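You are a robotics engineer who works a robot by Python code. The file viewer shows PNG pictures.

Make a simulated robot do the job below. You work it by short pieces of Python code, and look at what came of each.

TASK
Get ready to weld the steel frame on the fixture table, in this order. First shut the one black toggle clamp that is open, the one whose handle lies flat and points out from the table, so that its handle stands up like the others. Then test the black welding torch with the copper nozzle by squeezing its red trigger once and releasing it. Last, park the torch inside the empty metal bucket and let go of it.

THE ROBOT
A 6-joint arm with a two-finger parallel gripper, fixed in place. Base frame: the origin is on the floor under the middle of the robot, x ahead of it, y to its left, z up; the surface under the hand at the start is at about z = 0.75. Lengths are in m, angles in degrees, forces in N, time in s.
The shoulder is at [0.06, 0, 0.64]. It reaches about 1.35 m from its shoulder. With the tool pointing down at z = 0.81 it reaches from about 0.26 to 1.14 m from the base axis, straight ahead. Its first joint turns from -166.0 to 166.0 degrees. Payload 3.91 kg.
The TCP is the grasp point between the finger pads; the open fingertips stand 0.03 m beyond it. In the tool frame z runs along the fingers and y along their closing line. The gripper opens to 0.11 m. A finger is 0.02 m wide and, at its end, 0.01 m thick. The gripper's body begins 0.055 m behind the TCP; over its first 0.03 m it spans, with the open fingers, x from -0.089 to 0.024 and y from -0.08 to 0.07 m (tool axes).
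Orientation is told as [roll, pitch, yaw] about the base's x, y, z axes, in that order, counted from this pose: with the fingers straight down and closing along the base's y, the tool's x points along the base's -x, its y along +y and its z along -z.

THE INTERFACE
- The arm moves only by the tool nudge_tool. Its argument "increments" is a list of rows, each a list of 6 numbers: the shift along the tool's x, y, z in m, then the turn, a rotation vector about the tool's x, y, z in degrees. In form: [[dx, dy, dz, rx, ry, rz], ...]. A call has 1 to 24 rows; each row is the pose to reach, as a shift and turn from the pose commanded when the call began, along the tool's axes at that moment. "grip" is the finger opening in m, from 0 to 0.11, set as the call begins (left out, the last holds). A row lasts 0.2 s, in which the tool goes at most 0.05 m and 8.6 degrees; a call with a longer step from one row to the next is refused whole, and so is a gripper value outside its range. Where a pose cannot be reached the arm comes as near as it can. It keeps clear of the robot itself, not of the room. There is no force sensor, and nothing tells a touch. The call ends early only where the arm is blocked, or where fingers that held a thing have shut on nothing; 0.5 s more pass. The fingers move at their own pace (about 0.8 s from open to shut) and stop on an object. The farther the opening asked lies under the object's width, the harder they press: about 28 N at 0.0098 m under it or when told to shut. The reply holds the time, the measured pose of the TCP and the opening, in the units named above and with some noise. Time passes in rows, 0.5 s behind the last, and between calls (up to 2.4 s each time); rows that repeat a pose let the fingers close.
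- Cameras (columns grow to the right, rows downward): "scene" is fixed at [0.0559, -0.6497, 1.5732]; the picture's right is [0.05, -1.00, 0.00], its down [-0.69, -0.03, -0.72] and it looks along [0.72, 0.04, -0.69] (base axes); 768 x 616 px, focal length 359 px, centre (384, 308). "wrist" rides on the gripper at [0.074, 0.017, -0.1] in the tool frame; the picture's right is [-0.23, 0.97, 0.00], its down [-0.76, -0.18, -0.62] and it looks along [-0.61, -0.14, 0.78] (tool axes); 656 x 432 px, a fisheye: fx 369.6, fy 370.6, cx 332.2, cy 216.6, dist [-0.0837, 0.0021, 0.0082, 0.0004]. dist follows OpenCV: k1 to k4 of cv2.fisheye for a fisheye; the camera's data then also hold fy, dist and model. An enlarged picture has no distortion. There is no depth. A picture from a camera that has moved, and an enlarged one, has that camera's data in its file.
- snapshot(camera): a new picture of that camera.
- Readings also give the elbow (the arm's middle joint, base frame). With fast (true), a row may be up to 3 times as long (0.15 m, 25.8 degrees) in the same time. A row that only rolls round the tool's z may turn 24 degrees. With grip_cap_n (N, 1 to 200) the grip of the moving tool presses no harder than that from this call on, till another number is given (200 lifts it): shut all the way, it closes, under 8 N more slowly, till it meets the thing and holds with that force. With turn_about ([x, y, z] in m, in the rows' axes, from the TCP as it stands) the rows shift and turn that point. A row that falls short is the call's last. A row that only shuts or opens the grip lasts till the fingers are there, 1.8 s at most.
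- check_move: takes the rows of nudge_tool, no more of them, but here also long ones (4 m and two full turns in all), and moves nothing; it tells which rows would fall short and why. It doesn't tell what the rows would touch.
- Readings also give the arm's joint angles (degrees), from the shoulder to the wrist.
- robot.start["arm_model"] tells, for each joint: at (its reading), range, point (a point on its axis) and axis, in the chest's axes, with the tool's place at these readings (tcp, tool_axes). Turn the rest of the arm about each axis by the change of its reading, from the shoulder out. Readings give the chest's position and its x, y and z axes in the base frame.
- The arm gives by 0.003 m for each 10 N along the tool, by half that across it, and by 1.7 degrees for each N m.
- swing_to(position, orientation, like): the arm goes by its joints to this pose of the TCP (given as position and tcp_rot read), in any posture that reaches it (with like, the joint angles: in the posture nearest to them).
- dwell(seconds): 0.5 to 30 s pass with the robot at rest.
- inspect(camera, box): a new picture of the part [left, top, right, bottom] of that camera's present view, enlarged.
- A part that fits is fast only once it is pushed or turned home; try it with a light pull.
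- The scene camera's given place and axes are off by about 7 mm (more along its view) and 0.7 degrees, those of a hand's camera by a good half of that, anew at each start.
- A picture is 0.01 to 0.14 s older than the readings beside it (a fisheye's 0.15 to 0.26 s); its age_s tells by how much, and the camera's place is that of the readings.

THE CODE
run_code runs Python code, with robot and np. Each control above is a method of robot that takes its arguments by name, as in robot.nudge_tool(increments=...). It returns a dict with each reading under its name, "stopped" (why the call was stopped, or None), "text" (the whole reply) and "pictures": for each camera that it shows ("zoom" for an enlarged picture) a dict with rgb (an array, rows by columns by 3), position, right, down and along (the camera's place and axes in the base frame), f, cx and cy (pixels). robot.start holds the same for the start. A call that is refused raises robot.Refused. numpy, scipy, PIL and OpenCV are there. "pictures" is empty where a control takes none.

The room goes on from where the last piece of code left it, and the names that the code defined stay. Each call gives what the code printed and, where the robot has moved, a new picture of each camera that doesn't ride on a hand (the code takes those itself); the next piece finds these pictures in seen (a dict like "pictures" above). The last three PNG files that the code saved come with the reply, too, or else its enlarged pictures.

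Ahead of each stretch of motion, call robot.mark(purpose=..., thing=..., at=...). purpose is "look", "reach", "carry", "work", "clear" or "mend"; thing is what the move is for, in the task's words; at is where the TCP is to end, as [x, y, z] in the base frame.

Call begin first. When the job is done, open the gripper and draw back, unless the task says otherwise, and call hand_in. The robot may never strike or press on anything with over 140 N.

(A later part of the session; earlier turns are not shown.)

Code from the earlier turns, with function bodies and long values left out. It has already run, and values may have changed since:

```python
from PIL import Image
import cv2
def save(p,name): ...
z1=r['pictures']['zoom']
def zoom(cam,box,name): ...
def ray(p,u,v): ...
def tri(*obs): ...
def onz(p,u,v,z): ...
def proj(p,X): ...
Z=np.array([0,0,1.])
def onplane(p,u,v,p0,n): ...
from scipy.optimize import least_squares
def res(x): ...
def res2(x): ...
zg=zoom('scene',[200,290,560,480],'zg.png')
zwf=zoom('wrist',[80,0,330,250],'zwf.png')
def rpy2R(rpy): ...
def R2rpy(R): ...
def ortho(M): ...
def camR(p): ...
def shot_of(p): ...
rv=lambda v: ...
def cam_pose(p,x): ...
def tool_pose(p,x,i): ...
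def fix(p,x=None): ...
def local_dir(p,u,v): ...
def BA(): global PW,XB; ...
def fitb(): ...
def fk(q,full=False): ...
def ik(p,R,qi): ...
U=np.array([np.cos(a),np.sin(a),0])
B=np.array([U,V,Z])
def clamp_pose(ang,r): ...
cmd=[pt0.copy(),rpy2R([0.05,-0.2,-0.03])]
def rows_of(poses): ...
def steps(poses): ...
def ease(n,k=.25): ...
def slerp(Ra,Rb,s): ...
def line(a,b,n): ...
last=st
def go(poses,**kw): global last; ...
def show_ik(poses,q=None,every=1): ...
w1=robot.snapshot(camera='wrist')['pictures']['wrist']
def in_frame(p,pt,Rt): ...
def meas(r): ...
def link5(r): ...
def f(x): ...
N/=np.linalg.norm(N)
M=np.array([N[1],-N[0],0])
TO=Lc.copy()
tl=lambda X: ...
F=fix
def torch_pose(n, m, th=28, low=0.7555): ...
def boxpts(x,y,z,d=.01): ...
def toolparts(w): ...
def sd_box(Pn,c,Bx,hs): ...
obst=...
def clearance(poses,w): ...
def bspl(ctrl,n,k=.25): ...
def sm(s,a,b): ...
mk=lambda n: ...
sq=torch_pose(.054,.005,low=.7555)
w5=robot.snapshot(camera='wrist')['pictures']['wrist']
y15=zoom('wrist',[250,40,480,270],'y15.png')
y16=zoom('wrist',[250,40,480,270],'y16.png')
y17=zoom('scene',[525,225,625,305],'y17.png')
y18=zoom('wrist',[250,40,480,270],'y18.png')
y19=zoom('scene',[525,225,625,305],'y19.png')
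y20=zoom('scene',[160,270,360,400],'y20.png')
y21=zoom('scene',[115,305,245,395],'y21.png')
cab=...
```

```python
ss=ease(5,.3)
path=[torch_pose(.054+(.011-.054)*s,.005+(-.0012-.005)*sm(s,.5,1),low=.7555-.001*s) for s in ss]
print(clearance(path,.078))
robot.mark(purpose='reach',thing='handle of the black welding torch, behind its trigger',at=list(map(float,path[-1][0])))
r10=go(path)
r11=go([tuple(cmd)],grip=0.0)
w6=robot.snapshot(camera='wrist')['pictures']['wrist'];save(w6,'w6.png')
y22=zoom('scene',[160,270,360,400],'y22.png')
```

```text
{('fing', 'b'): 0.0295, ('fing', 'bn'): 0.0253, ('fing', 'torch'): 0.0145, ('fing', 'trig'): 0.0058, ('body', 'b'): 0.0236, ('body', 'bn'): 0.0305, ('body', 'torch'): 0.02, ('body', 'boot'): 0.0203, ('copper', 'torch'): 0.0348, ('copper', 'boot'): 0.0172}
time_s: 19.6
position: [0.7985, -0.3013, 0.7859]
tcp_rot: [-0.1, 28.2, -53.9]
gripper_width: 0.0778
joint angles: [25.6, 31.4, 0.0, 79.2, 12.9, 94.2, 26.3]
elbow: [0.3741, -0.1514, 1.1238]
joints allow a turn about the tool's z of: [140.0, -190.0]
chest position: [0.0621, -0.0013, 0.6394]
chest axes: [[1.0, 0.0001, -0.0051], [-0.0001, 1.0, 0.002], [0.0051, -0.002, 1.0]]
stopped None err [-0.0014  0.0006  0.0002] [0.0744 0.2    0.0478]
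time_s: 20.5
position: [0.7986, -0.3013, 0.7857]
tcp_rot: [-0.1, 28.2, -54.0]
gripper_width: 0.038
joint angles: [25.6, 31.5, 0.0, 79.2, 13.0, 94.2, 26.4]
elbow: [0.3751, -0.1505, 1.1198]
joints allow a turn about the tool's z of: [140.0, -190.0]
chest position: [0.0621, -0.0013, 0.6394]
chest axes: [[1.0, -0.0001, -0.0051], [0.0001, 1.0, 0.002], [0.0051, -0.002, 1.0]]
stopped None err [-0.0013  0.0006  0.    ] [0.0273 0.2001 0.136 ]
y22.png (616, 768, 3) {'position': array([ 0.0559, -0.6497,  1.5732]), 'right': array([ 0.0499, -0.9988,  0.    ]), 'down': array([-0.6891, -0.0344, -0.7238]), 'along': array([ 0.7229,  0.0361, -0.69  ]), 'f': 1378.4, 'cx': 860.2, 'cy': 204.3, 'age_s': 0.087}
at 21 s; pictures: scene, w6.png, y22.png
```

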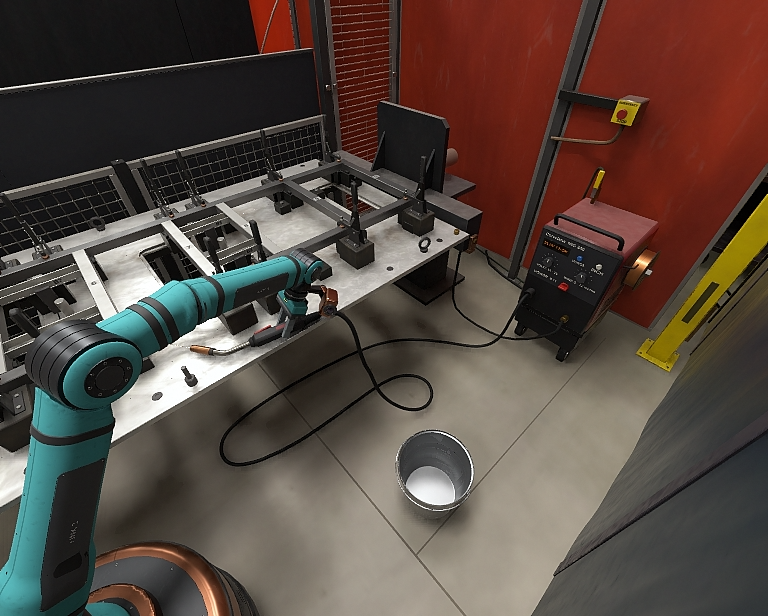

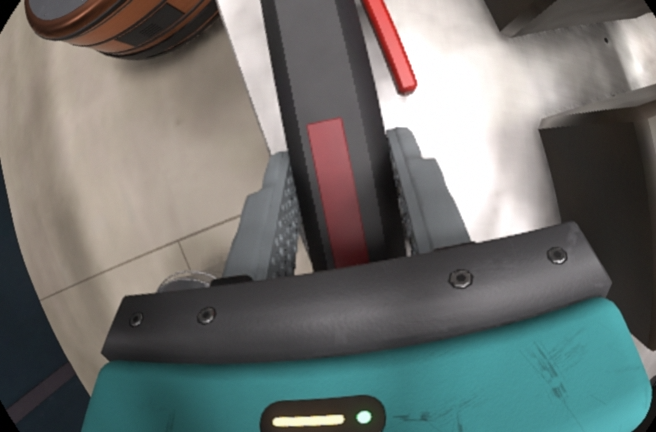

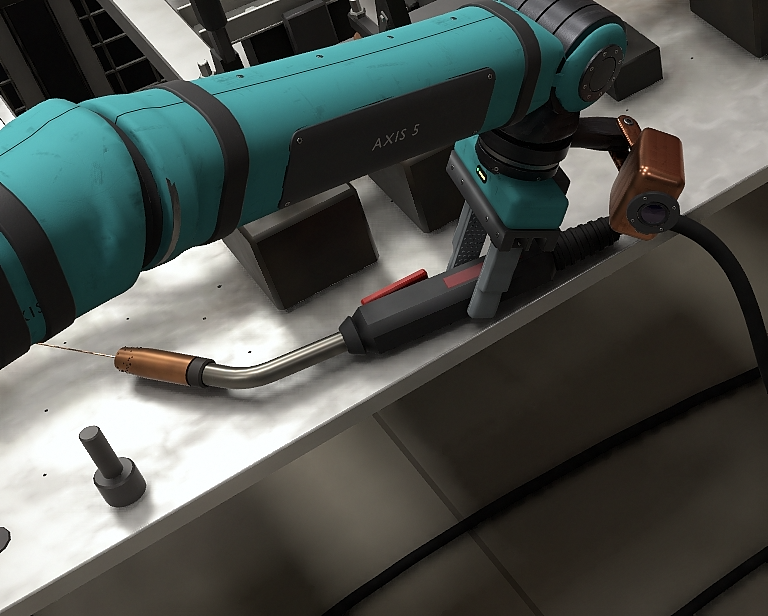

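```python
pg,Rg=meas(last)
TO2=TO-.002*N-.0022*M+[0,0,.001]
tp=lambda n,m=0,z=0:Rg.T@(TO2+n*N+m*M+z*Z-pg)
TT=dict(tip=tp(.268,.076),nozB=tp(.223,.031),bend=tp(.19,.001),neck=tp(.118),hf=tp(.1),hb=tp(-.055),boot=tp(-.116),trig=tp(.04,.031),wire=tp(.268+.1,.076+.1))
Nt,Mt,Zt=Rg.T@N,Rg.T@M,Rg.T@Z
def torchR(phi,al,ro):
    f,a=np.radians(phi),np.radians(al);b=np.array([np.cos(f),np.sin(f),0]);n=-b*np.cos(a)-Z*np.sin(a);m=np.array([-b[1],b[0],0]);z=np.cross(m,n)
    r=np.radians(ro);m,z=m*np.cos(r)+z*np.sin(r),z*np.cos(r)-m*np.sin(r)
    return np.array([n,m,z]).T@np.array([Nt,Mt,Zt])
BK=np.array([.618,-.803]);ZR=.259;ZB=.006
def bucket_d(X):
    r=np.linalg.norm(X[:,:2]-BK,axis=1);q=np.c_[r,X[:,2]];d=[]
    for a,b in(((0,ZB),(.1015,ZB)),((.1015,ZB),(.130,ZR)),((.130,ZR),(.139,ZR))):
        a=np.array(a);b=np.array(b);t=np.clip((q-a)@(b-a)/((b-a)@(b-a)),0,1);d.append(np.linalg.norm(q-a-t[:,None]*(b-a),axis=1))
    return np.min(d,0)
def seg(a,b,n=30): return np.linspace(TT[a],TT[b],n)
def torch_clear(p,R):
    return dict(noz=(bucket_d(seg('tip','nozB')@R.T+p)-.011).min(),handle=(bucket_d(seg('hf','hb')@R.T+p)-.019).min(),boot=(bucket_d(seg('hb','boot')@R.T+p)-np.linspace(.016,.011,30)).min())
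def place(phi,ro,rt=.083,zt=.019,gap=.002):
    for al in np.arange(75,35,-.1):
        R=torchR(phi,al,ro);d=R@(TT['hb']-TT['tip']);h=d[:2]/np.linalg.norm(d[:2])
        p=np.r_[BK-rt*h,zt]-R@TT['tip'];c=torch_clear(p,R)
        if min(c['handle'],c['boot'])<gap: return p,R,al
for ro in (0,15,30,45):
    p,R,al=place(-15,ro);print(ro,round(al,1),p,R[:,2],{k:round(v,4) for k,v in torch_clear(p,R).items()},{k:round(bucket_d(v@R.T+p).min(),4) for k,v in toolparts(.07).items()},ik(p,R,[50,50,0,80,0,50,-40]))
print('pin',tl(onz(F(y21),450,500,.751)))
```

```text
0 54.3 [ 0.667  -0.8623  0.2431] [ 0.4248 -0.1143 -0.898 ] {'noz': np.float64(0.002), 'handle': np.float64(0.0016), 'boot': np.float64(0.0083)} {'fing': np.float64(0.0015), 'body': np.float64(0.0296), 'copper': np.float64(0.0761), 'cam': np.float64(0.0435)} (array([ 58.2454,  70.9628,   0.    ,  65.312 ,  37.7446,  29.4385, -74.0074]), np.float64(2.4856645872507753e-16))
15 57.8 [ 0.669  -0.8658  0.2404] [ 0.5116  0.0986 -0.8536] {'noz': np.float64(0.002), 'handle': np.float64(0.0016), 'boot': np.float64(0.0091)} {'fing': np.float64(0.0001), 'body': np.float64(0.0068), 'copper': np.float64(0.0649), 'cam': np.float64(0.018)} (array([ 60.3989,  74.9304,   0.    ,  57.5002,  43.6569,  45.6186, -86.6266]), np.float64(3.8956300904084164e-16))
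30 60.8 [ 0.6734 -0.8666  0.2379] [ 0.535   0.3124 -0.785 ] {'noz': np.float64(0.002), 'handle': np.float64(0.0018), 'boot': np.float64(0.01)} {'fing': np.float64(0.0), 'body': np.float64(0.0), 'copper': np.float64(0.0571), 'cam': np.float64(0.001)} (array([ 61.6085,  80.8506,   0.    ,  45.9585,  44.0311,  62.9785, -92.8017]), np.float64(3.065079506350162e-16))
45 63.1 [ 0.6801 -0.8648  0.2353] [ 0.4918  0.513  -0.7035] {'noz': np.float64(0.002), 'handle': np.float64(0.0019), 'boot': np.float64(0.0104)} {'fing': np.float64(0.0), 'body': np.float64(0.0013), 'copper': np.float64(0.0513), 'cam': np.float64(0.0)} (array([ 61.8692,  90.6892,   0.    ,  26.4093,  42.92  ,  82.8439, -94.606 ]), np.float64(4.2928979327851885e-16))
pin [ 0.2953 -0.0354 -0.0164]
at 21 s; pictures: none, as the robot has not moved
```

```python
pf,Rf,al=place(-15,6,gap=.004)
robot.mark(purpose='carry',thing='black welding torch into the empty metal bucket',at=list(map(float,pf)))
p0=cmd[0]
X,s=bspl([p0,p0+.03*Z,p0+.055*Z-.04*N-.03*M],6,.35)
r12=go([(x,cmd[1].copy()) for x in X])
w7=robot.snapshot(camera='wrist')['pictures']['wrist'];save(w7,'w7.png')
y23=zoom('scene',[160,270,360,400],'y23.png')
p,R=meas(last)
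for k in TT: print(k,proj(F(y23),p+R@TT[k]))
```

```text
time_s: 22.2
position: [0.7995, -0.353, 0.8404]
tcp_rot: [0.0, 28.5, -53.9]
gripper_width: 0.0377
joint angles: [28.5, 32.5, 0.0, 71.5, 12.1, 101.5, 25.1]
elbow: [0.3757, -0.1677, 1.1119]
joints allow a turn about the tool's z of: [140.0, -190.0]
chest position: [0.0624, -0.0016, 0.6393]
chest axes: [[1.0, 0.0001, -0.0057], [-0.0001, 1.0, 0.0026], [0.0057, -0.0026, 1.0]]
stopped None err [ 0.0003 -0.0011 -0.0003] [-0.0257  0.5     0.0479]
y23.png (616, 768, 3) {'position': array([ 0.0559, -0.6497,  1.5732]), 'right': array([ 0.0499, -0.9988,  0.    ]), 'down': array([-0.6891, -0.0344, -0.7238]), 'along': array([ 0.7229,  0.0361, -0.69  ]), 'f': 1378.4, 'cx': 860.2, 'cy': 204.3, 'age_s': 0.077}
tip [160.2232 312.1027]
nozB [239.1489 325.2643]
bend [296.7117 332.4641]
neck [393.436  293.4334]
hf [416.6755 283.8058]
hb [604.1655 206.1325]
boot [672.2651 177.9202]
trig [476.5171 229.1074]
wire [-10.1034 283.6992]
at 22 s; pictures: scene, w7.png, y23.png
```

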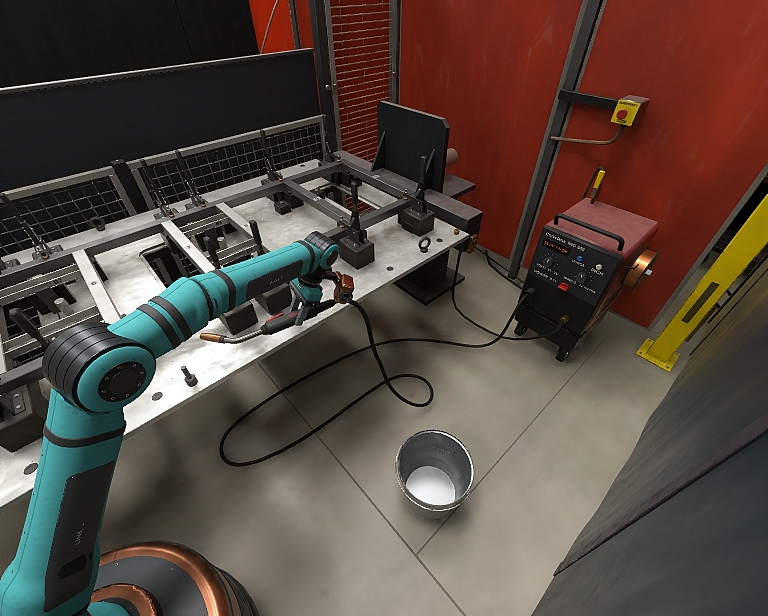

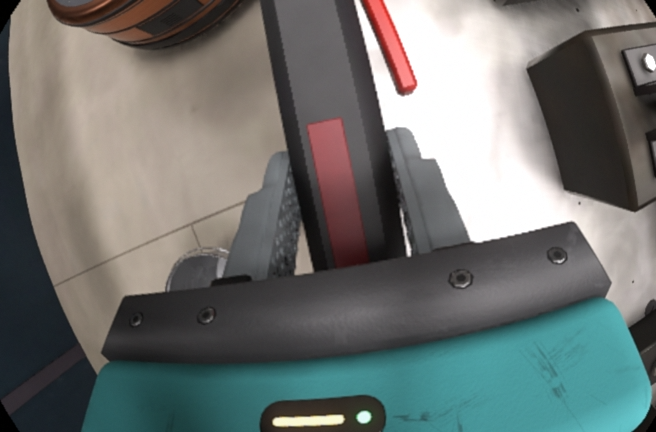

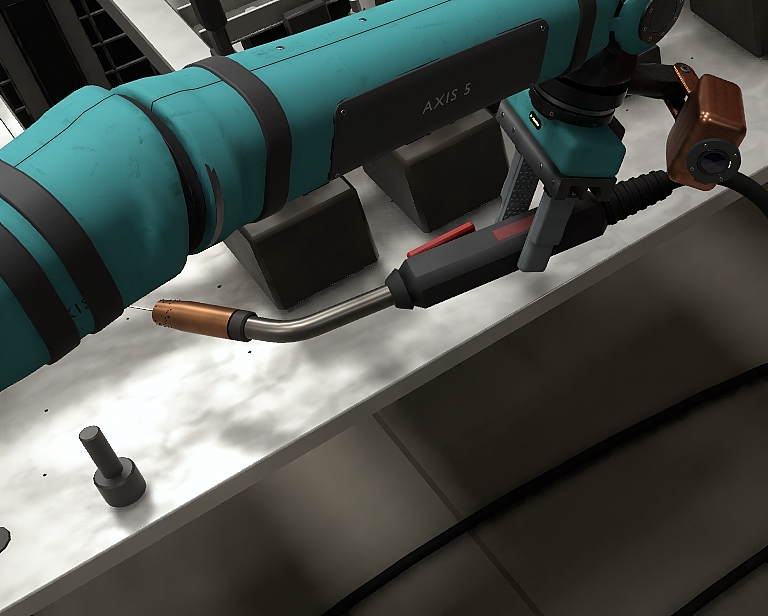

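```python
for k in TT: print(k,pf+Rf@TT[k]-np.r_[BK,0])
wd=Rf@(TT['wire']-TT['tip']);wd[2]=0;wd/=np.linalg.norm(wd)
hov=(pf+.36*Z-.085*wd,Rf)
p0=cmd[0]
ctrl=[p0,p0+np.array([-.03,-.17,.02]),hov[0]+np.array([.02,.06,.2]),hov[0]]
mk=lambda n:[(x,slerp(cmd[1],Rf,sm(t,.08,1.0))) for x,t in zip(*bspl(ctrl,n))]
path=mk(24);print(hov[0],steps(path).max(0));show_ik(path,every=3)
edgeU=onz(F(z1),480,460,.751)@U;print(edgeU)
tabl=(np.r_[((edgeU+.5)*U)[:2],.4],B,np.array([.5,3,.351]))
for k in TT: print(k,min(sd_box((p+R@TT[k])[None],*tabl)[0] for p,R in mk(60)),[round(min(sd_box((p+R@TT[k])[None],c,Bx,np.array(h))[0] for p,R in mk(60)),3) for c,Bx,h in (obst['b'],obst['bn'])])
print(robot.check_move(increments=rows_of(path))['text'])
```

```text
tip [-0.0662  0.05    0.019 ]
nozB [-0.0498 -0.0007  0.0538]
bend [-0.0373 -0.0349  0.0795]
neck [ 0.0012 -0.0463  0.1392]
hf [ 0.0109 -0.0489  0.1542]
hb [ 0.0942 -0.0712  0.283 ]
boot [ 0.1269 -0.08    0.3337]
trig [ 0.0485 -0.027   0.2058]
wire [-0.1026  0.1628 -0.0583]
[ 0.6921 -0.9442  0.6031] [0.0382 6.2443]
[ 0.7987 -0.355   0.841 ] [ 29.  33.   0.  71.  12. 101.  25.] 0.0
[ 0.7905 -0.402   0.8441] [ 31.  35.   0.  68.  11. 103.  23.] 0.0
[ 0.7736 -0.5023  0.8406] [ 37.  39.   0.  61.   8. 104.  14.] 0.0
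[ 0.7547 -0.6141  0.8238] [43. 42.  0. 57.  5. 96. -0.] 0.0
[ 0.7361 -0.7228  0.7932] [ 48.  44.   0.  55.   7.  82. -18.] 0.0
[ 0.7178 -0.8248  0.7446] [ 54.  48.   0.  53.  15.  70. -38.] 0.0
[ 0.7014 -0.9076  0.6727] [ 59.  55.   0.  48.  24.  63. -54.] 0.0
[ 0.6933 -0.9402  0.6151] [ 60.  60.   0.  45.  27.  61. -59.] 0.0
[ 0.6921 -0.9442  0.6031] [ 60.  61.   0.  45.  27.  60. -60.] 0.0
0.32046069571198726
tip 0.06453556905136046 [np.float64(0.184), np.float64(0.075)]
nozB 0.07171653609067574 [np.float64(0.181), np.float64(0.081)]
bend 0.07178589446264594 [np.float64(0.178), np.float64(0.104)]
neck 0.07203594200990604 [np.float64(0.137), np.float64(0.116)]
hf 0.07209883680295959 [np.float64(0.131), np.float64(0.119)]
hb 0.0757784374042847 [np.float64(0.143), np.float64(0.197)]
boot 0.07932201208326486 [np.float64(0.166), np.float64(0.248)]
trig 0.0723559664867206 [np.float64(0.097), np.float64(0.108)]
wire 0.01641351941206526 [np.float64(0.214), np.float64(0.093)]
every row is in reach
at 22 s; pictures: scene
```

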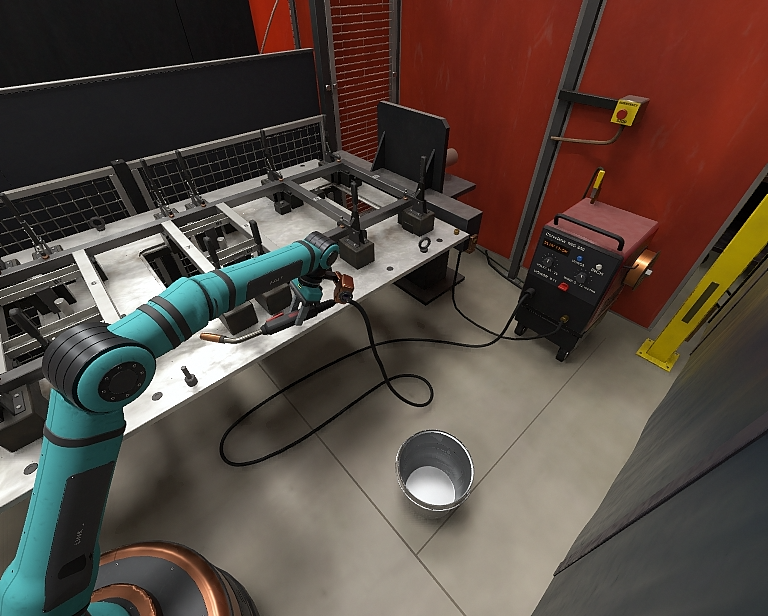

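```python
mk=lambda n:[(x,slerp(cmd[1],Rf,sm(t,.17,1.0))) for x,t in zip(*bspl(ctrl,n,.2))]
path=mk(24);print(steps(path).max(0),min(sd_box((p+R@TT['wire'])[None],*tabl)[0] for p,R in mk(60)))
r13=go(path)
w8=robot.snapshot(camera='wrist')['pictures']['wrist'];save(w8,'w8.png')
y24=zoom('scene',[340,340,560,530],'y24.png')
p,R=meas(last)
for k in TT: print(k,proj(F(y24),p+R@TT[k]))
y25=zoom('scene',[160,220,360,380],'y25.png')
```

```text
[0.0358 6.4909] 0.026149069210854418
time_s: 28.4
position: [0.6936, -0.9449, 0.6046]
tcp_rot: [3.9, -28.0, -11.9]
gripper_width: 0.0377
joint angles: [60.3, 59.9, 0.0, 45.9, 27.2, 60.3, -60.2]
elbow: [0.3255, -0.4684, 0.8998]
joints allow a turn about the tool's z of: [230.0, -110.0]
chest position: [0.0632, -0.004, 0.6394]
chest axes: [[1.0, 0.0, -0.0046], [0.0, 1.0, 0.0061], [0.0046, -0.0061, 1.0]]
stopped None err [ 0.0015 -0.0007  0.0015] [-0.096   0.0868 -0.0331]
y24.png (616, 768, 3) {'position': array([ 0.0559, -0.6497,  1.5732]), 'right': array([ 0.0499, -0.9988,  0.    ]), 'down': array([-0.6891, -0.0344, -0.7238]), 'along': array([ 0.7229,  0.0361, -0.69  ]), 'f': 1163.8, 'cx': 170.0, 'cy': -103.7, 'age_s': 0.069}
tip [380.8832 392.0914]
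nozB [433.7231 363.6383]
bend [470.28   341.6375]
neck [486.8274 277.2623]
hf [490.7717 260.8769]
hb [525.7001 115.7778]
boot [539.9379  56.6314]
trig [472.515  198.5362]
wire [267.7163 453.0295]
y25.png (616, 768, 3) {'position': array([ 0.0559, -0.6497,  1.5732]), 'right': array([ 0.0499, -0.9988,  0.    ]), 'down': array([-0.6891, -0.0344, -0.7238]), 'along': array([ 0.7229,  0.0361, -0.69  ]), 'f': 1378.4, 'cx': 860.2, 'cy': 338.7, 'age_s': 0.069}
at 28 s; pictures: scene, w8.png, y24.png, y25.png
```

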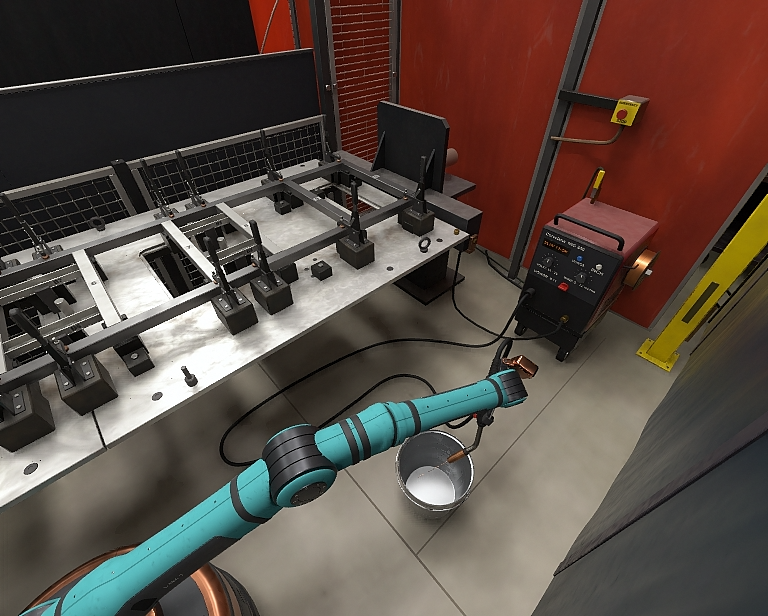

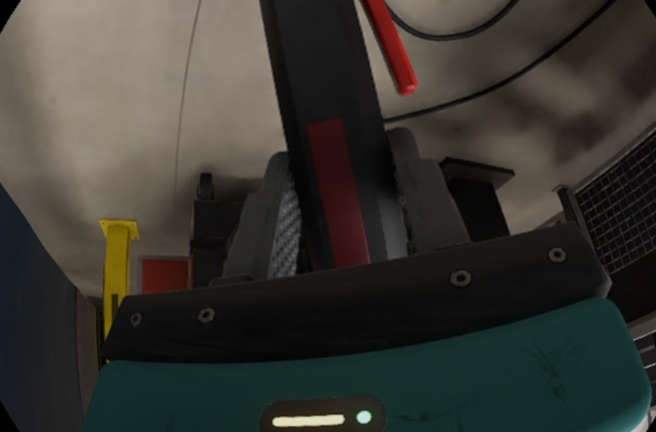

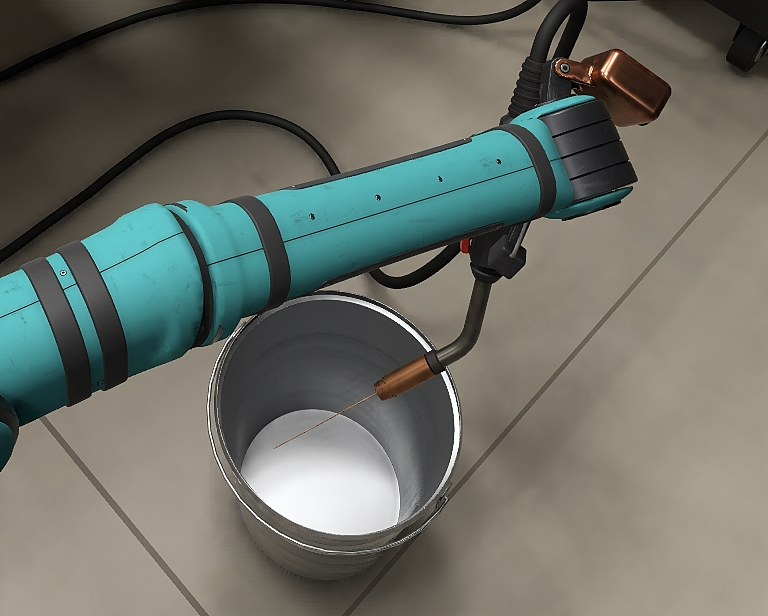

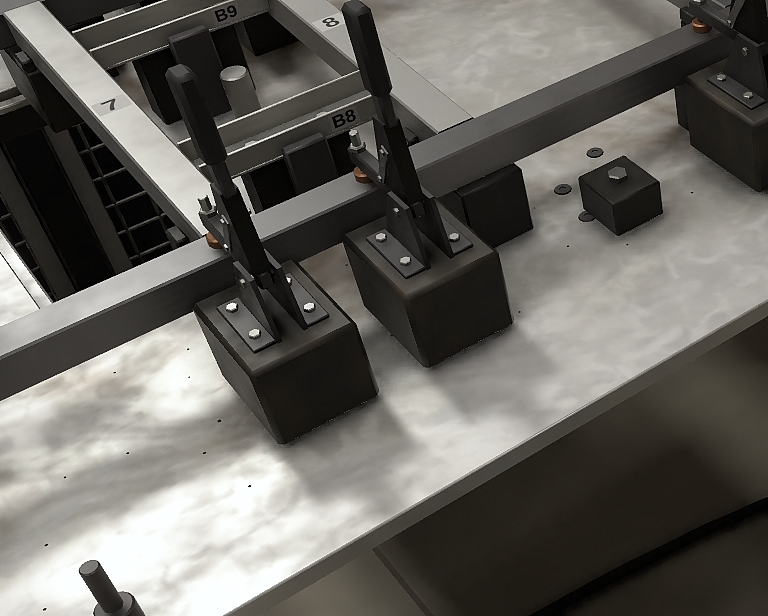

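```python
dp=lambda h:(pf+h*Z-.085*(h/.36)**.85*wd,Rf)
for h in (.36,.3,.25,.2,.17,.12,.08,.04,.02,0):
    p,R=dp(h);wt=p+R@(TT['tip']+(TT['wire']-TT['tip'])*.94)
    print(h,round((bucket_d(np.vstack([seg('nozB','bend'),seg('bend','neck')])@R.T+p)-.008).min(),3),{k:round(float(v),3) for k,v in torch_clear(p,R).items()},{k:round(float(bucket_d(v@R.T+p).min()),3) for k,v in toolparts(.038).items()},'wire',round(np.linalg.norm(wt[:2]-BK)-(.1015+.0285*wt[2]/.259),3),round(wt[2],3))
path=[dp(.36+(.18-.36)*s) for s in ease(9,.3)]
r14=go(path)
w9=robot.snapshot(camera='wrist')['pictures']['wrist'];save(w9,'w9.png')
y26=zoom('scene',[340,340,560,530],'y26.png')
p,R=meas(last)
for k in TT: print(k,proj(F(y26),p+R@TT[k]))
y27=zoom('scene',[380,415,490,530],'y27.png')
```

```text
0.36 0.153 {'noz': 0.133, 'handle': 0.236, 'boot': 0.372} {'fing': 0.314, 'body': 0.38, 'copper': 0.437, 'cam': 0.364} wire -0.03 0.306
0.3 0.102 {'noz': 0.091, 'handle': 0.176, 'boot': 0.311} {'fing': 0.253, 'body': 0.319, 'copper': 0.377, 'cam': 0.304} wire -0.012 0.246
0.25 0.068 {'noz': 0.066, 'handle': 0.127, 'boot': 0.26} {'fing': 0.202, 'body': 0.269, 'copper': 0.326, 'cam': 0.254} wire 0.003 0.196
0.2 0.04 {'noz': 0.058, 'handle': 0.08, 'boot': 0.209} {'fing': 0.152, 'body': 0.218, 'copper': 0.275, 'cam': 0.205} wire 0.019 0.146
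0.17 0.039 {'noz': 0.058, 'handle': 0.055, 'boot': 0.179} {'fing': 0.121, 'body': 0.188, 'copper': 0.245, 'cam': 0.175} wire 0.028 0.116
0.12 0.043 {'noz': 0.046, 'handle': 0.03, 'boot': 0.128} {'fing': 0.071, 'body': 0.137, 'copper': 0.194, 'cam': 0.126} wire 0.045 0.066
0.08 0.046 {'noz': 0.036, 'handle': 0.024, 'boot': 0.088} {'fing': 0.032, 'body': 0.097, 'copper': 0.154, 'cam': 0.088} wire 0.058 0.026
0.04 0.048 {'noz': 0.024, 'handle': 0.014, 'boot': 0.048} {'fing': 0.004, 'body': 0.057, 'copper': 0.113, 'cam': 0.053} wire 0.073 -0.014
0.02 0.049 {'noz': 0.017, 'handle': 0.009, 'boot': 0.028} {'fing': 0.007, 'body': 0.037, 'copper': 0.093, 'cam': 0.04} wire 0.081 -0.034
0 0.04 {'noz': 0.002, 'handle': 0.004, 'boot': 0.011} {'fing': 0.012, 'body': 0.021, 'copper': 0.072, 'cam': 0.032} wire 0.09 -0.054
time_s: 30.6
position: [0.6811, -0.9089, 0.4223]
tcp_rot: [4.0, -28.0, -12.1]
gripper_width: 0.0377
joint angles: [59.9, 63.3, 0.0, 59.0, 33.3, 45.8, -70.0]
elbow: [0.3368, -0.478, 0.8656]
joints allow a turn about the tool's z of: [240.0, -100.0]
chest position: [0.0632, -0.0039, 0.6394]
chest axes: [[1.0, 0.0, -0.0045], [0.0, 1.0, 0.006], [0.0045, -0.006, 1.0]]
stopped None err [ 0.0007 -0.0007 -0.0008] [-0.1019  0.0748  0.1431]
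y26.png (616, 768, 3) {'position': array([ 0.0559, -0.6497,  1.5732]), 'right': array([ 0.0499, -0.9988,  0.    ]), 'down': array([-0.6891, -0.0344, -0.7238]), 'along': array([ 0.7229,  0.0361, -0.69  ]), 'f': 1163.8, 'cx': 170.0, 'cy': -103.7, 'age_s': 0.073}
tip [329.8046 470.9198]
nozB [377.419  446.0377]
bend [410.2935 426.7732]
neck [424.8703 369.2632]
hf [428.335  354.6401]
hb [458.9383 225.4735]
boot [471.3733 172.9894]
trig [411.5749 298.5669]
wire [227.5092 524.3766]
y27.png (616, 768, 3) {'position': array([ 0.0559, -0.6497,  1.5732]), 'right': array([ 0.0499, -0.9988,  0.    ]), 'down': array([-0.6891, -0.0344, -0.7238]), 'along': array([ 0.7229,  0.0361, -0.69  ]), 'f': 1922.8, 'cx': 110.8, 'cy': -573.1, 'age_s': 0.073}
at 31 s; pictures: scene, w9.png, y26.png, y27.png
```

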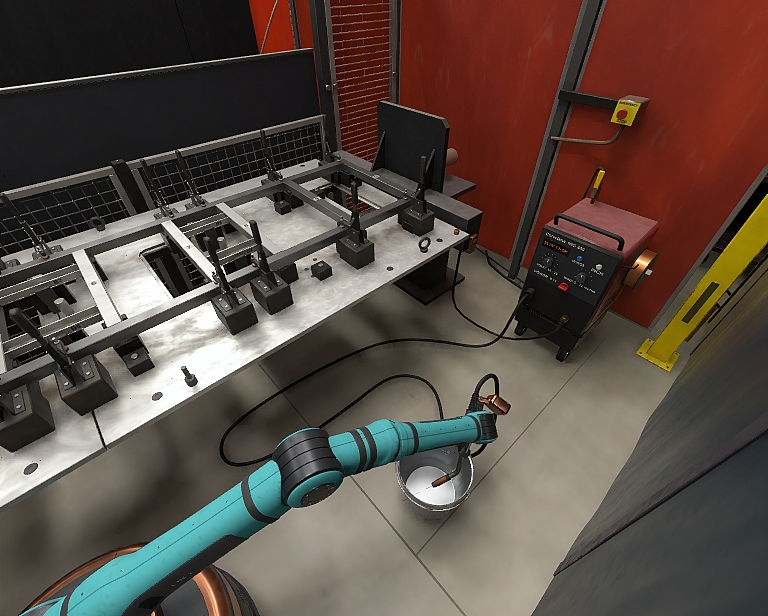

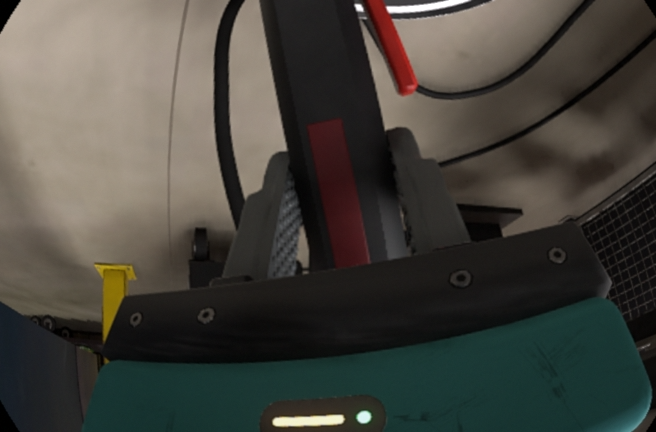

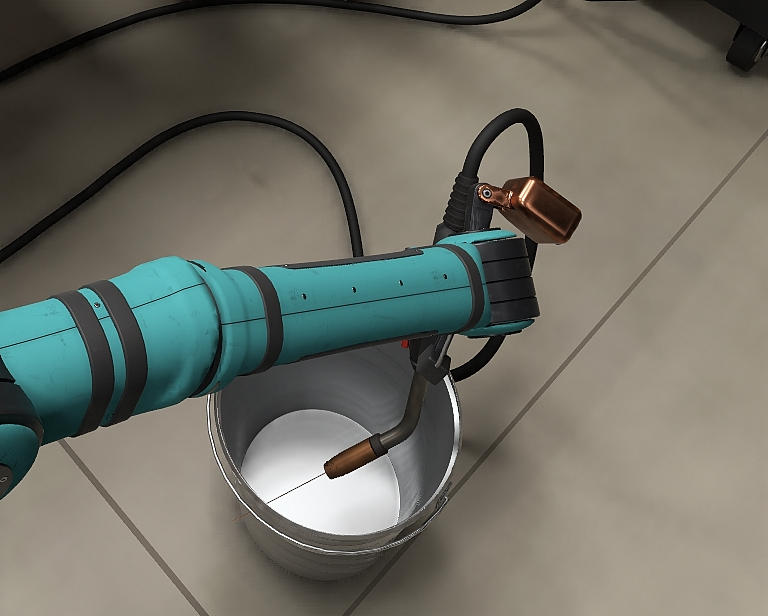

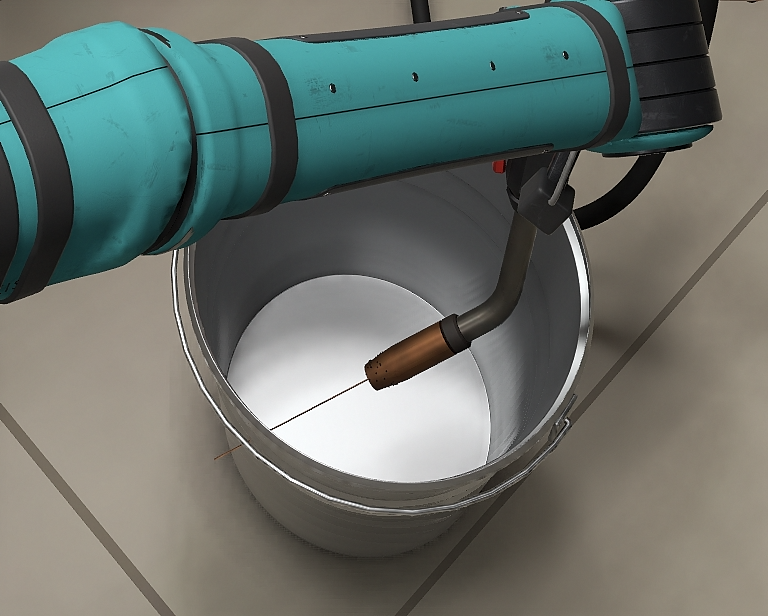

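```python
y28=zoom('wrist',[340,0,520,70],'y28.png')
img=y28['rgb'].copy()
for r_,c in((.138,(0,255,0)),(.130,(255,255,0))):
    for t in np.radians(np.arange(-70,40,2)):
        u,v=proj(F(y28),np.r_[BK+r_*np.array([np.cos(t),np.sin(t)]),ZR]);cv2.circle(img,(int(u),int(v)),2,c,-1)
Image.fromarray(img).save('y28.png')
p0=cmd[0]
ctrl=[p0,pf+.09*Z+.004*wd,pf+.05*Z+.004*wd,pf]
X,s=bspl(ctrl,11,.35)
for p in X:
    R=Rf;print(p-pf,{k:round(float(v),3) for k,v in torch_clear(p,R).items()},{k:round(float(bucket_d(v@R.T+p).min()),3) for k,v in toolparts(.038).items()})
```

```text
y28.png (656, 656, 3) {'position': array([ 0.5731, -0.8731,  0.4797]), 'right': array([0.3692, 0.9148, 0.164 ]), 'down': array([ 0.332 , -0.2946,  0.8961]), 'along': array([ 0.868 , -0.2764, -0.4124]), 'f': 969.9, 'cx': -22.2, 'cy': 923.4, 'age_s': 0.25}
[ 0.014  -0.0433  0.177 ] {'noz': 0.059, 'handle': 0.061, 'boot': 0.186} {'fing': 0.128, 'body': 0.195, 'copper': 0.252, 'cam': 0.182}
[ 0.0124 -0.0385  0.168 ] {'noz': 0.055, 'handle': 0.056, 'boot': 0.176} {'fing': 0.119, 'body': 0.186, 'copper': 0.243, 'cam': 0.173}
[ 0.01   -0.0308  0.1527] {'noz': 0.049, 'handle': 0.049, 'boot': 0.161} {'fing': 0.104, 'body': 0.17, 'copper': 0.227, 'cam': 0.159}
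[ 0.0068 -0.0209  0.131 ] {'noz': 0.04, 'handle': 0.045, 'boot': 0.139} {'fing': 0.083, 'body': 0.148, 'copper': 0.205, 'cam': 0.138}
[ 0.0037 -0.0114  0.1065] {'noz': 0.03, 'handle': 0.045, 'boot': 0.114} {'fing': 0.06, 'body': 0.123, 'copper': 0.179, 'cam': 0.115}
[ 0.0013 -0.0041  0.0811] {'noz': 0.021, 'handle': 0.041, 'boot': 0.089} {'fing': 0.041, 'body': 0.098, 'copper': 0.153, 'cam': 0.091}
[-0.0001  0.0003  0.055 ] {'noz': 0.015, 'handle': 0.032, 'boot': 0.064} {'fing': 0.023, 'body': 0.073, 'copper': 0.127, 'cam': 0.068}
[-0.0005  0.0015  0.031 ] {'noz': 0.011, 'handle': 0.021, 'boot': 0.041} {'fing': 0.017, 'body': 0.05, 'copper': 0.103, 'cam': 0.049}
[-0.0003  0.0009  0.0138] {'noz': 0.01, 'handle': 0.012, 'boot': 0.024} {'fing': 0.015, 'body': 0.033, 'copper': 0.086, 'cam': 0.038}
[-0.0001  0.0003  0.0034] {'noz': 0.005, 'handle': 0.006, 'boot': 0.014} {'fing': 0.013, 'body': 0.024, 'copper': 0.076, 'cam': 0.034}
[0. 0. 0.] {'noz': 0.002, 'handle': 0.004, 'boot': 0.011} {'fing': 0.012, 'body': 0.021, 'copper': 0.072, 'cam': 0.032}
at 31 s; pictures: y28.png
```

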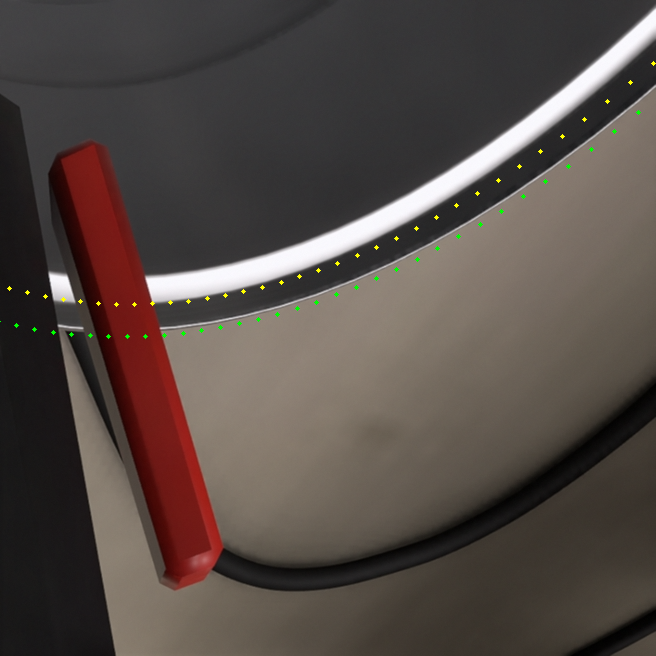

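```python
BK=BK+[-.002,0]
pf2=pf+np.array([-.003,.001,-.001])
X,s=bspl([cmd[0],pf2+.09*Z+.003*wd,pf2+.05*Z+.003*wd,pf2],11,.35)
r15=go([(x,Rf) for x in X])
w10=robot.snapshot(camera='wrist')['pictures']['wrist'];save(w10,'w10.png')
y29=zoom('scene',[340,350,560,540],'y29.png')
y30=zoom('scene',[380,415,490,530],'y30.png')
```

```text
time_s: 33.3
position: [0.6623, -0.8635, 0.2431]
tcp_rot: [3.8, -28.0, -11.9]
gripper_width: 0.0377
joint angles: [59.5, 71.0, 0.0, 64.5, 43.0, 35.2, -82.3]
elbow: [0.3536, -0.4947, 0.7899]
joints allow a turn about the tool's z of: [250.0, -90.0]
chest position: [0.0632, -0.0038, 0.6394]
chest axes: [[1.0, 0.0, -0.0045], [0.0, 1.0, 0.0059], [0.0045, -0.0059, 1.0]]
stopped None err [-0.0007 -0.0012  0.001 ] [ 0.004   0.0867 -0.0332]
y29.png (616, 768, 3) {'position': array([ 0.0559, -0.6497,  1.5732]), 'right': array([ 0.0499, -0.9988,  0.    ]), 'down': array([-0.6891, -0.0344, -0.7238]), 'along': array([ 0.7229,  0.0361, -0.69  ]), 'f': 1163.8, 'cx': 170.0, 'cy': -136.2, 'age_s': 0.061}
y30.png (616, 768, 3) {'position': array([ 0.0559, -0.6497,  1.5732]), 'right': array([ 0.0499, -0.9988,  0.    ]), 'down': array([-0.6891, -0.0344, -0.7238]), 'along': array([ 0.7229,  0.0361, -0.69  ]), 'f': 1922.8, 'cx': 110.8, 'cy': -573.1, 'age_s': 0.061}
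at 33 s; pictures: scene, w10.png, y29.png, y30.png
```

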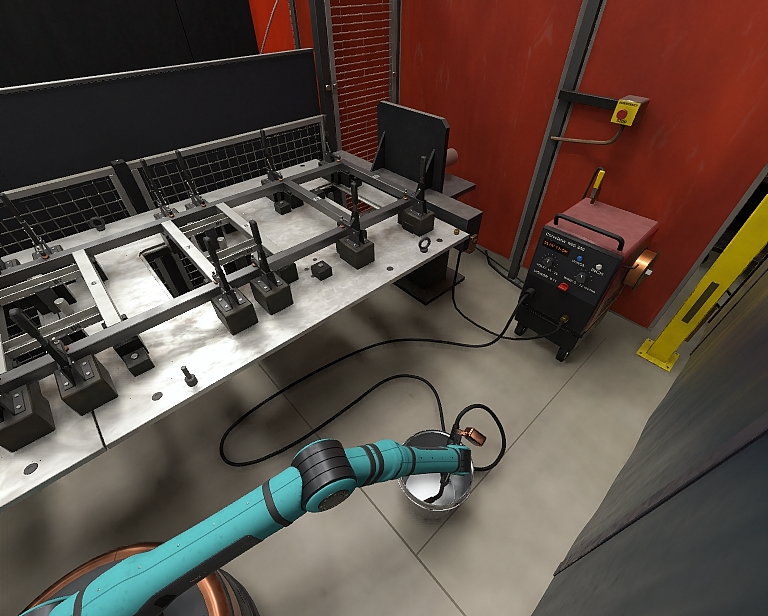

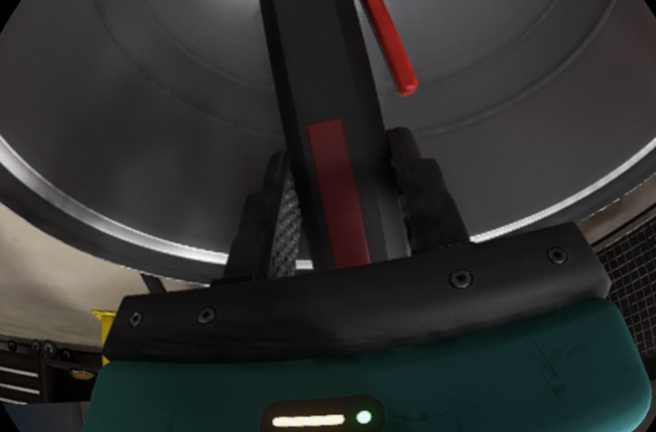

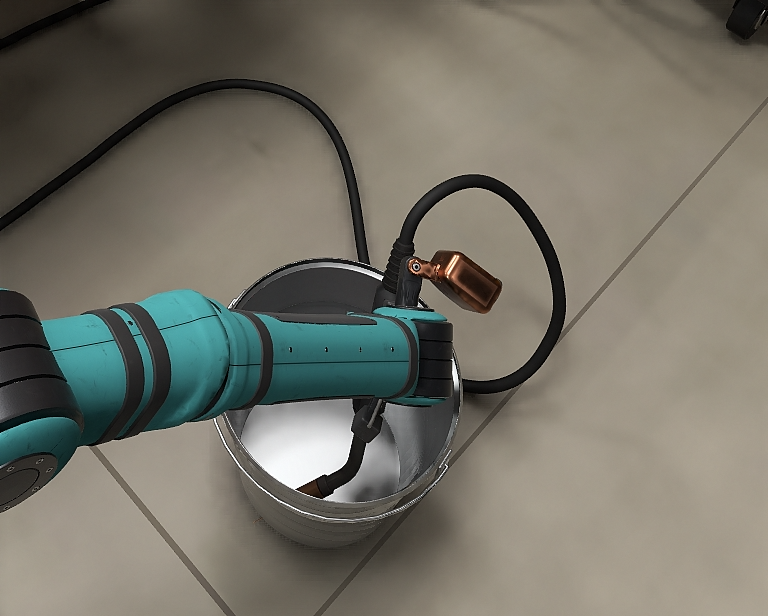

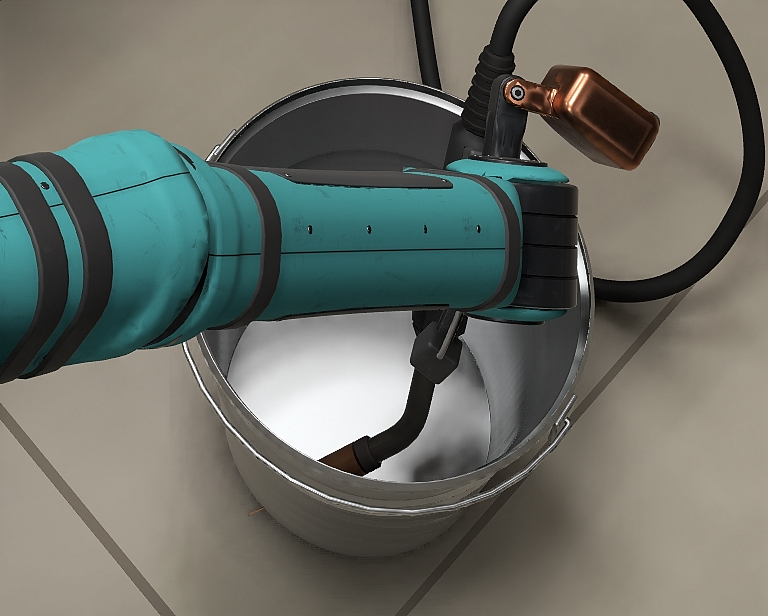

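```python
p,R=meas(last)
tip=p+R@TT['tip'];d=R@(TT['wire']-TT['tip']);print(tip,proj(F(y30),tip-d*tip[2]/d[2]),[proj(F(y30),tip+d*(z-tip[2])/d[2]) for z in(-.005,.005)],proj(F(y30),p+R@TT['nozB']))
pts=np.array([onz(F(w10),u,v,ZR) for u,v in[(2,178),(60,228),(130,264),(210,281),(590,243),(625,215),(654,187)]])
s=least_squares(lambda x:np.linalg.norm(pts[:,:2]-x[:2],axis=1)-x[2],[.61,-.8,.138]);print(s.x,s.fun,np.linalg.norm(pts[:,:2]-BK,axis=1))
print(torch_clear(p,R))
for w in(.038,.05,.056,.062,.07):print(w,{k:round(float(bucket_d(v@R.T+p).min()),3) for k,v in toolparts(w).items()})
```

```text
[ 0.5477 -0.7532  0.0191] [255.3389 513.6124] [array([245.2723, 518.8169]), array([265.4336, 508.3934])] [365.646  456.5829]
[ 0.6764 -0.8006  0.147 ] [ 0.0155  0.0074 -0.0037 -0.0217  0.0267 -0.0029 -0.0213] [0.1262 0.1287 0.1318 0.1299 0.2295 0.1934 0.1659]
{'noz': np.float64(0.0021348353971524115), 'handle': np.float64(0.004801648394454482), 'boot': np.float64(0.011258655712826197)}
0.038 {'fing': 0.013, 'body': 0.02, 'copper': 0.072, 'cam': 0.031}
0.05 {'fing': 0.009, 'body': 0.02, 'copper': 0.072, 'cam': 0.031}
0.056 {'fing': 0.006, 'body': 0.02, 'copper': 0.072, 'cam': 0.031}
0.062 {'fing': 0.004, 'body': 0.02, 'copper': 0.072, 'cam': 0.031}
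0.07 {'fing': 0.001, 'body': 0.02, 'copper': 0.072, 'cam': 0.031}
at 33 s; pictures: none, as the robot has not moved
```

```python
robot.mark(purpose='clear',thing='black welding torch in the metal bucket',at=list(map(float,cmd[0]-.09*Rf[:,2]+.2*Z)))
r16=go([tuple(cmd)],grip=0.056)
w11=robot.snapshot(camera='wrist')['pictures']['wrist']
img=w11['rgb'].copy()
for t in np.radians(np.arange(-110,90,4)):
    u,v=proj(F(w11),np.r_[BK+.138*np.array([np.cos(t),np.sin(t)]),ZR]);cv2.circle(img,(int(u),int(v)),1,(0,255,0),-1)
Image.fromarray(img).save('w11.png')
y31=zoom('scene',[340,350,560,540],'y31.png')
y32=zoom('scene',[380,415,490,530],'y32.png')
```

```text
time_s: 33.8
position: [0.663, -0.8646, 0.2454]
tcp_rot: [3.7, -27.9, -11.9]
gripper_width: 0.0568
joint angles: [59.5, 71.0, 0.0, 64.4, 42.9, 35.2, -82.2]
elbow: [0.3536, -0.4947, 0.7899]
joints allow a turn about the tool's z of: [250.0, -90.0]
chest position: [0.0629, -0.0035, 0.6394]
chest axes: [[1.0, -0.0001, -0.0041], [0.0001, 1.0, 0.0053], [0.0041, -0.0053, 1.0]]
stopped None err [ 0.     -0.0023  0.0033] [ 0.1041  0.1865 -0.0267]
y31.png (616, 768, 3) {'position': array([ 0.0559, -0.6497,  1.5732]), 'right': array([ 0.0499, -0.9988,  0.    ]), 'down': array([-0.6891, -0.0344, -0.7238]), 'along': array([ 0.7229,  0.0361, -0.69  ]), 'f': 1163.8, 'cx': 170.0, 'cy': -136.2, 'age_s': 0.123}
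y32.png (616, 768, 3) {'position': array([ 0.0559, -0.6497,  1.5732]), 'right': array([ 0.0499, -0.9988,  0.    ]), 'down': array([-0.6891, -0.0344, -0.7238]), 'along': array([ 0.7229,  0.0361, -0.69  ]), 'f': 1922.8, 'cx': 110.8, 'cy': -573.1, 'age_s': 0.1}
at 35 s; pictures: scene, w11.png, y31.png, y32.png
```

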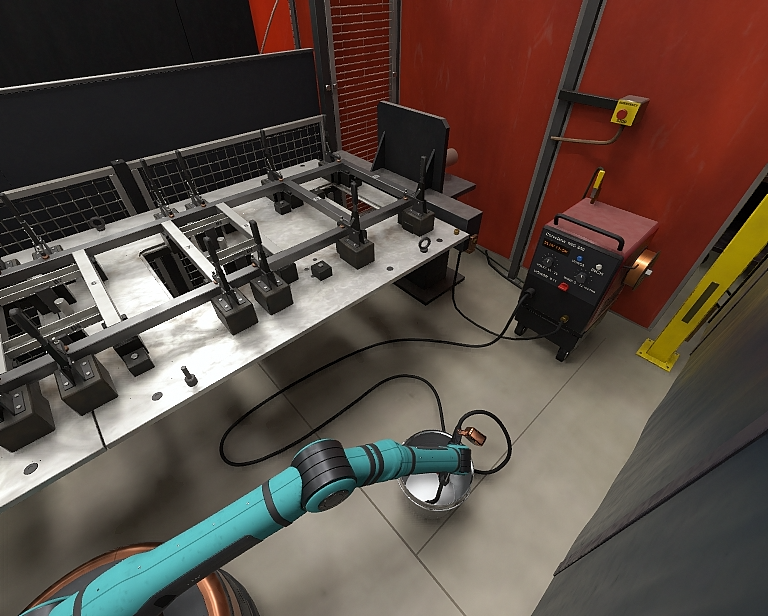

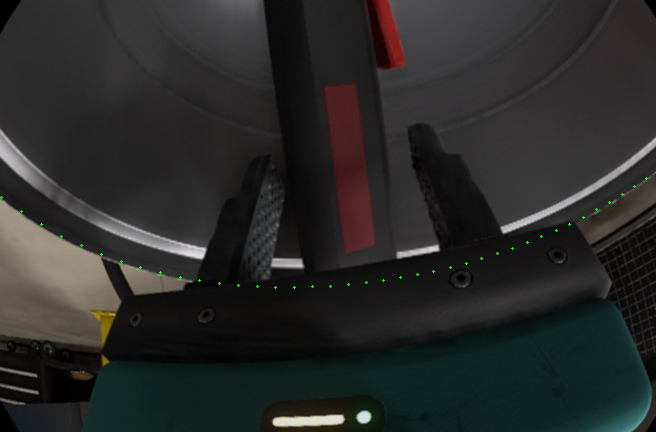

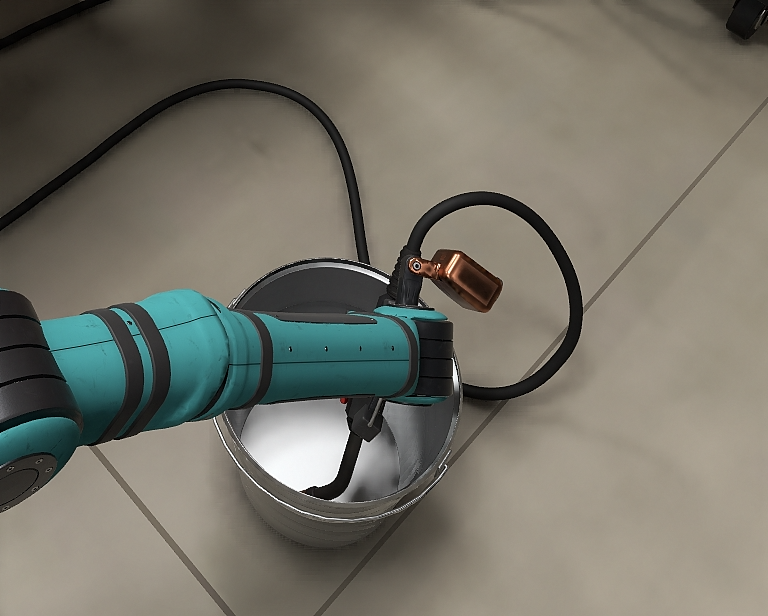

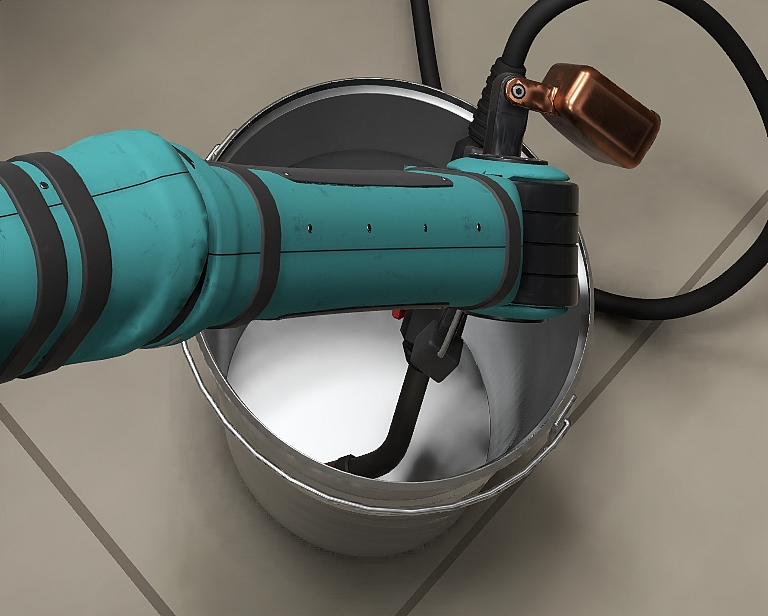

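```python
out=(cmd[0]-.10*Rf[:,2],Rf)
path=line(cmd,out,7)
print([min(round(float(bucket_d(v@R.T+p).min()),3) for p,R in path) for k,v in toolparts(.057).items()])
r17=go(path)
w12=robot.snapshot(camera='wrist')['pictures']['wrist'];save(w12,'w12.png')
y33=zoom('scene',[340,350,560,540],'y33.png')
```

```text
[0.008, 0.024, 0.076, 0.032]
time_s: 36.7
position: [0.6149, -0.8596, 0.3313]
tcp_rot: [4.0, -28.0, -12.0]
gripper_width: 0.0558
joint angles: [61.8, 62.4, 0.0, 72.7, 42.4, 36.7, -83.7]
elbow: [0.3149, -0.4806, 0.8708]
joints allow a turn about the tool's z of: [250.0, -90.0]
chest position: [0.0622, -0.0036, 0.6391]
chest axes: [[1.0, 0.0, -0.0038], [0.0, 1.0, 0.0052], [0.0038, -0.0052, 1.0]]
stopped None err [-0.0007 -0.0005  0.0011] [-0.1489  0.0808  0.055 ]
y33.png (616, 768, 3) {'position': array([ 0.0559, -0.6497,  1.5732]), 'right': array([ 0.0499, -0.9988,  0.    ]), 'down': array([-0.6891, -0.0344, -0.7238]), 'along': array([ 0.7229,  0.0361, -0.69  ]), 'f': 1163.8, 'cx': 170.0, 'cy': -136.2, 'age_s': 0.118}
at 37 s; pictures: scene, w12.png, y33.png
```

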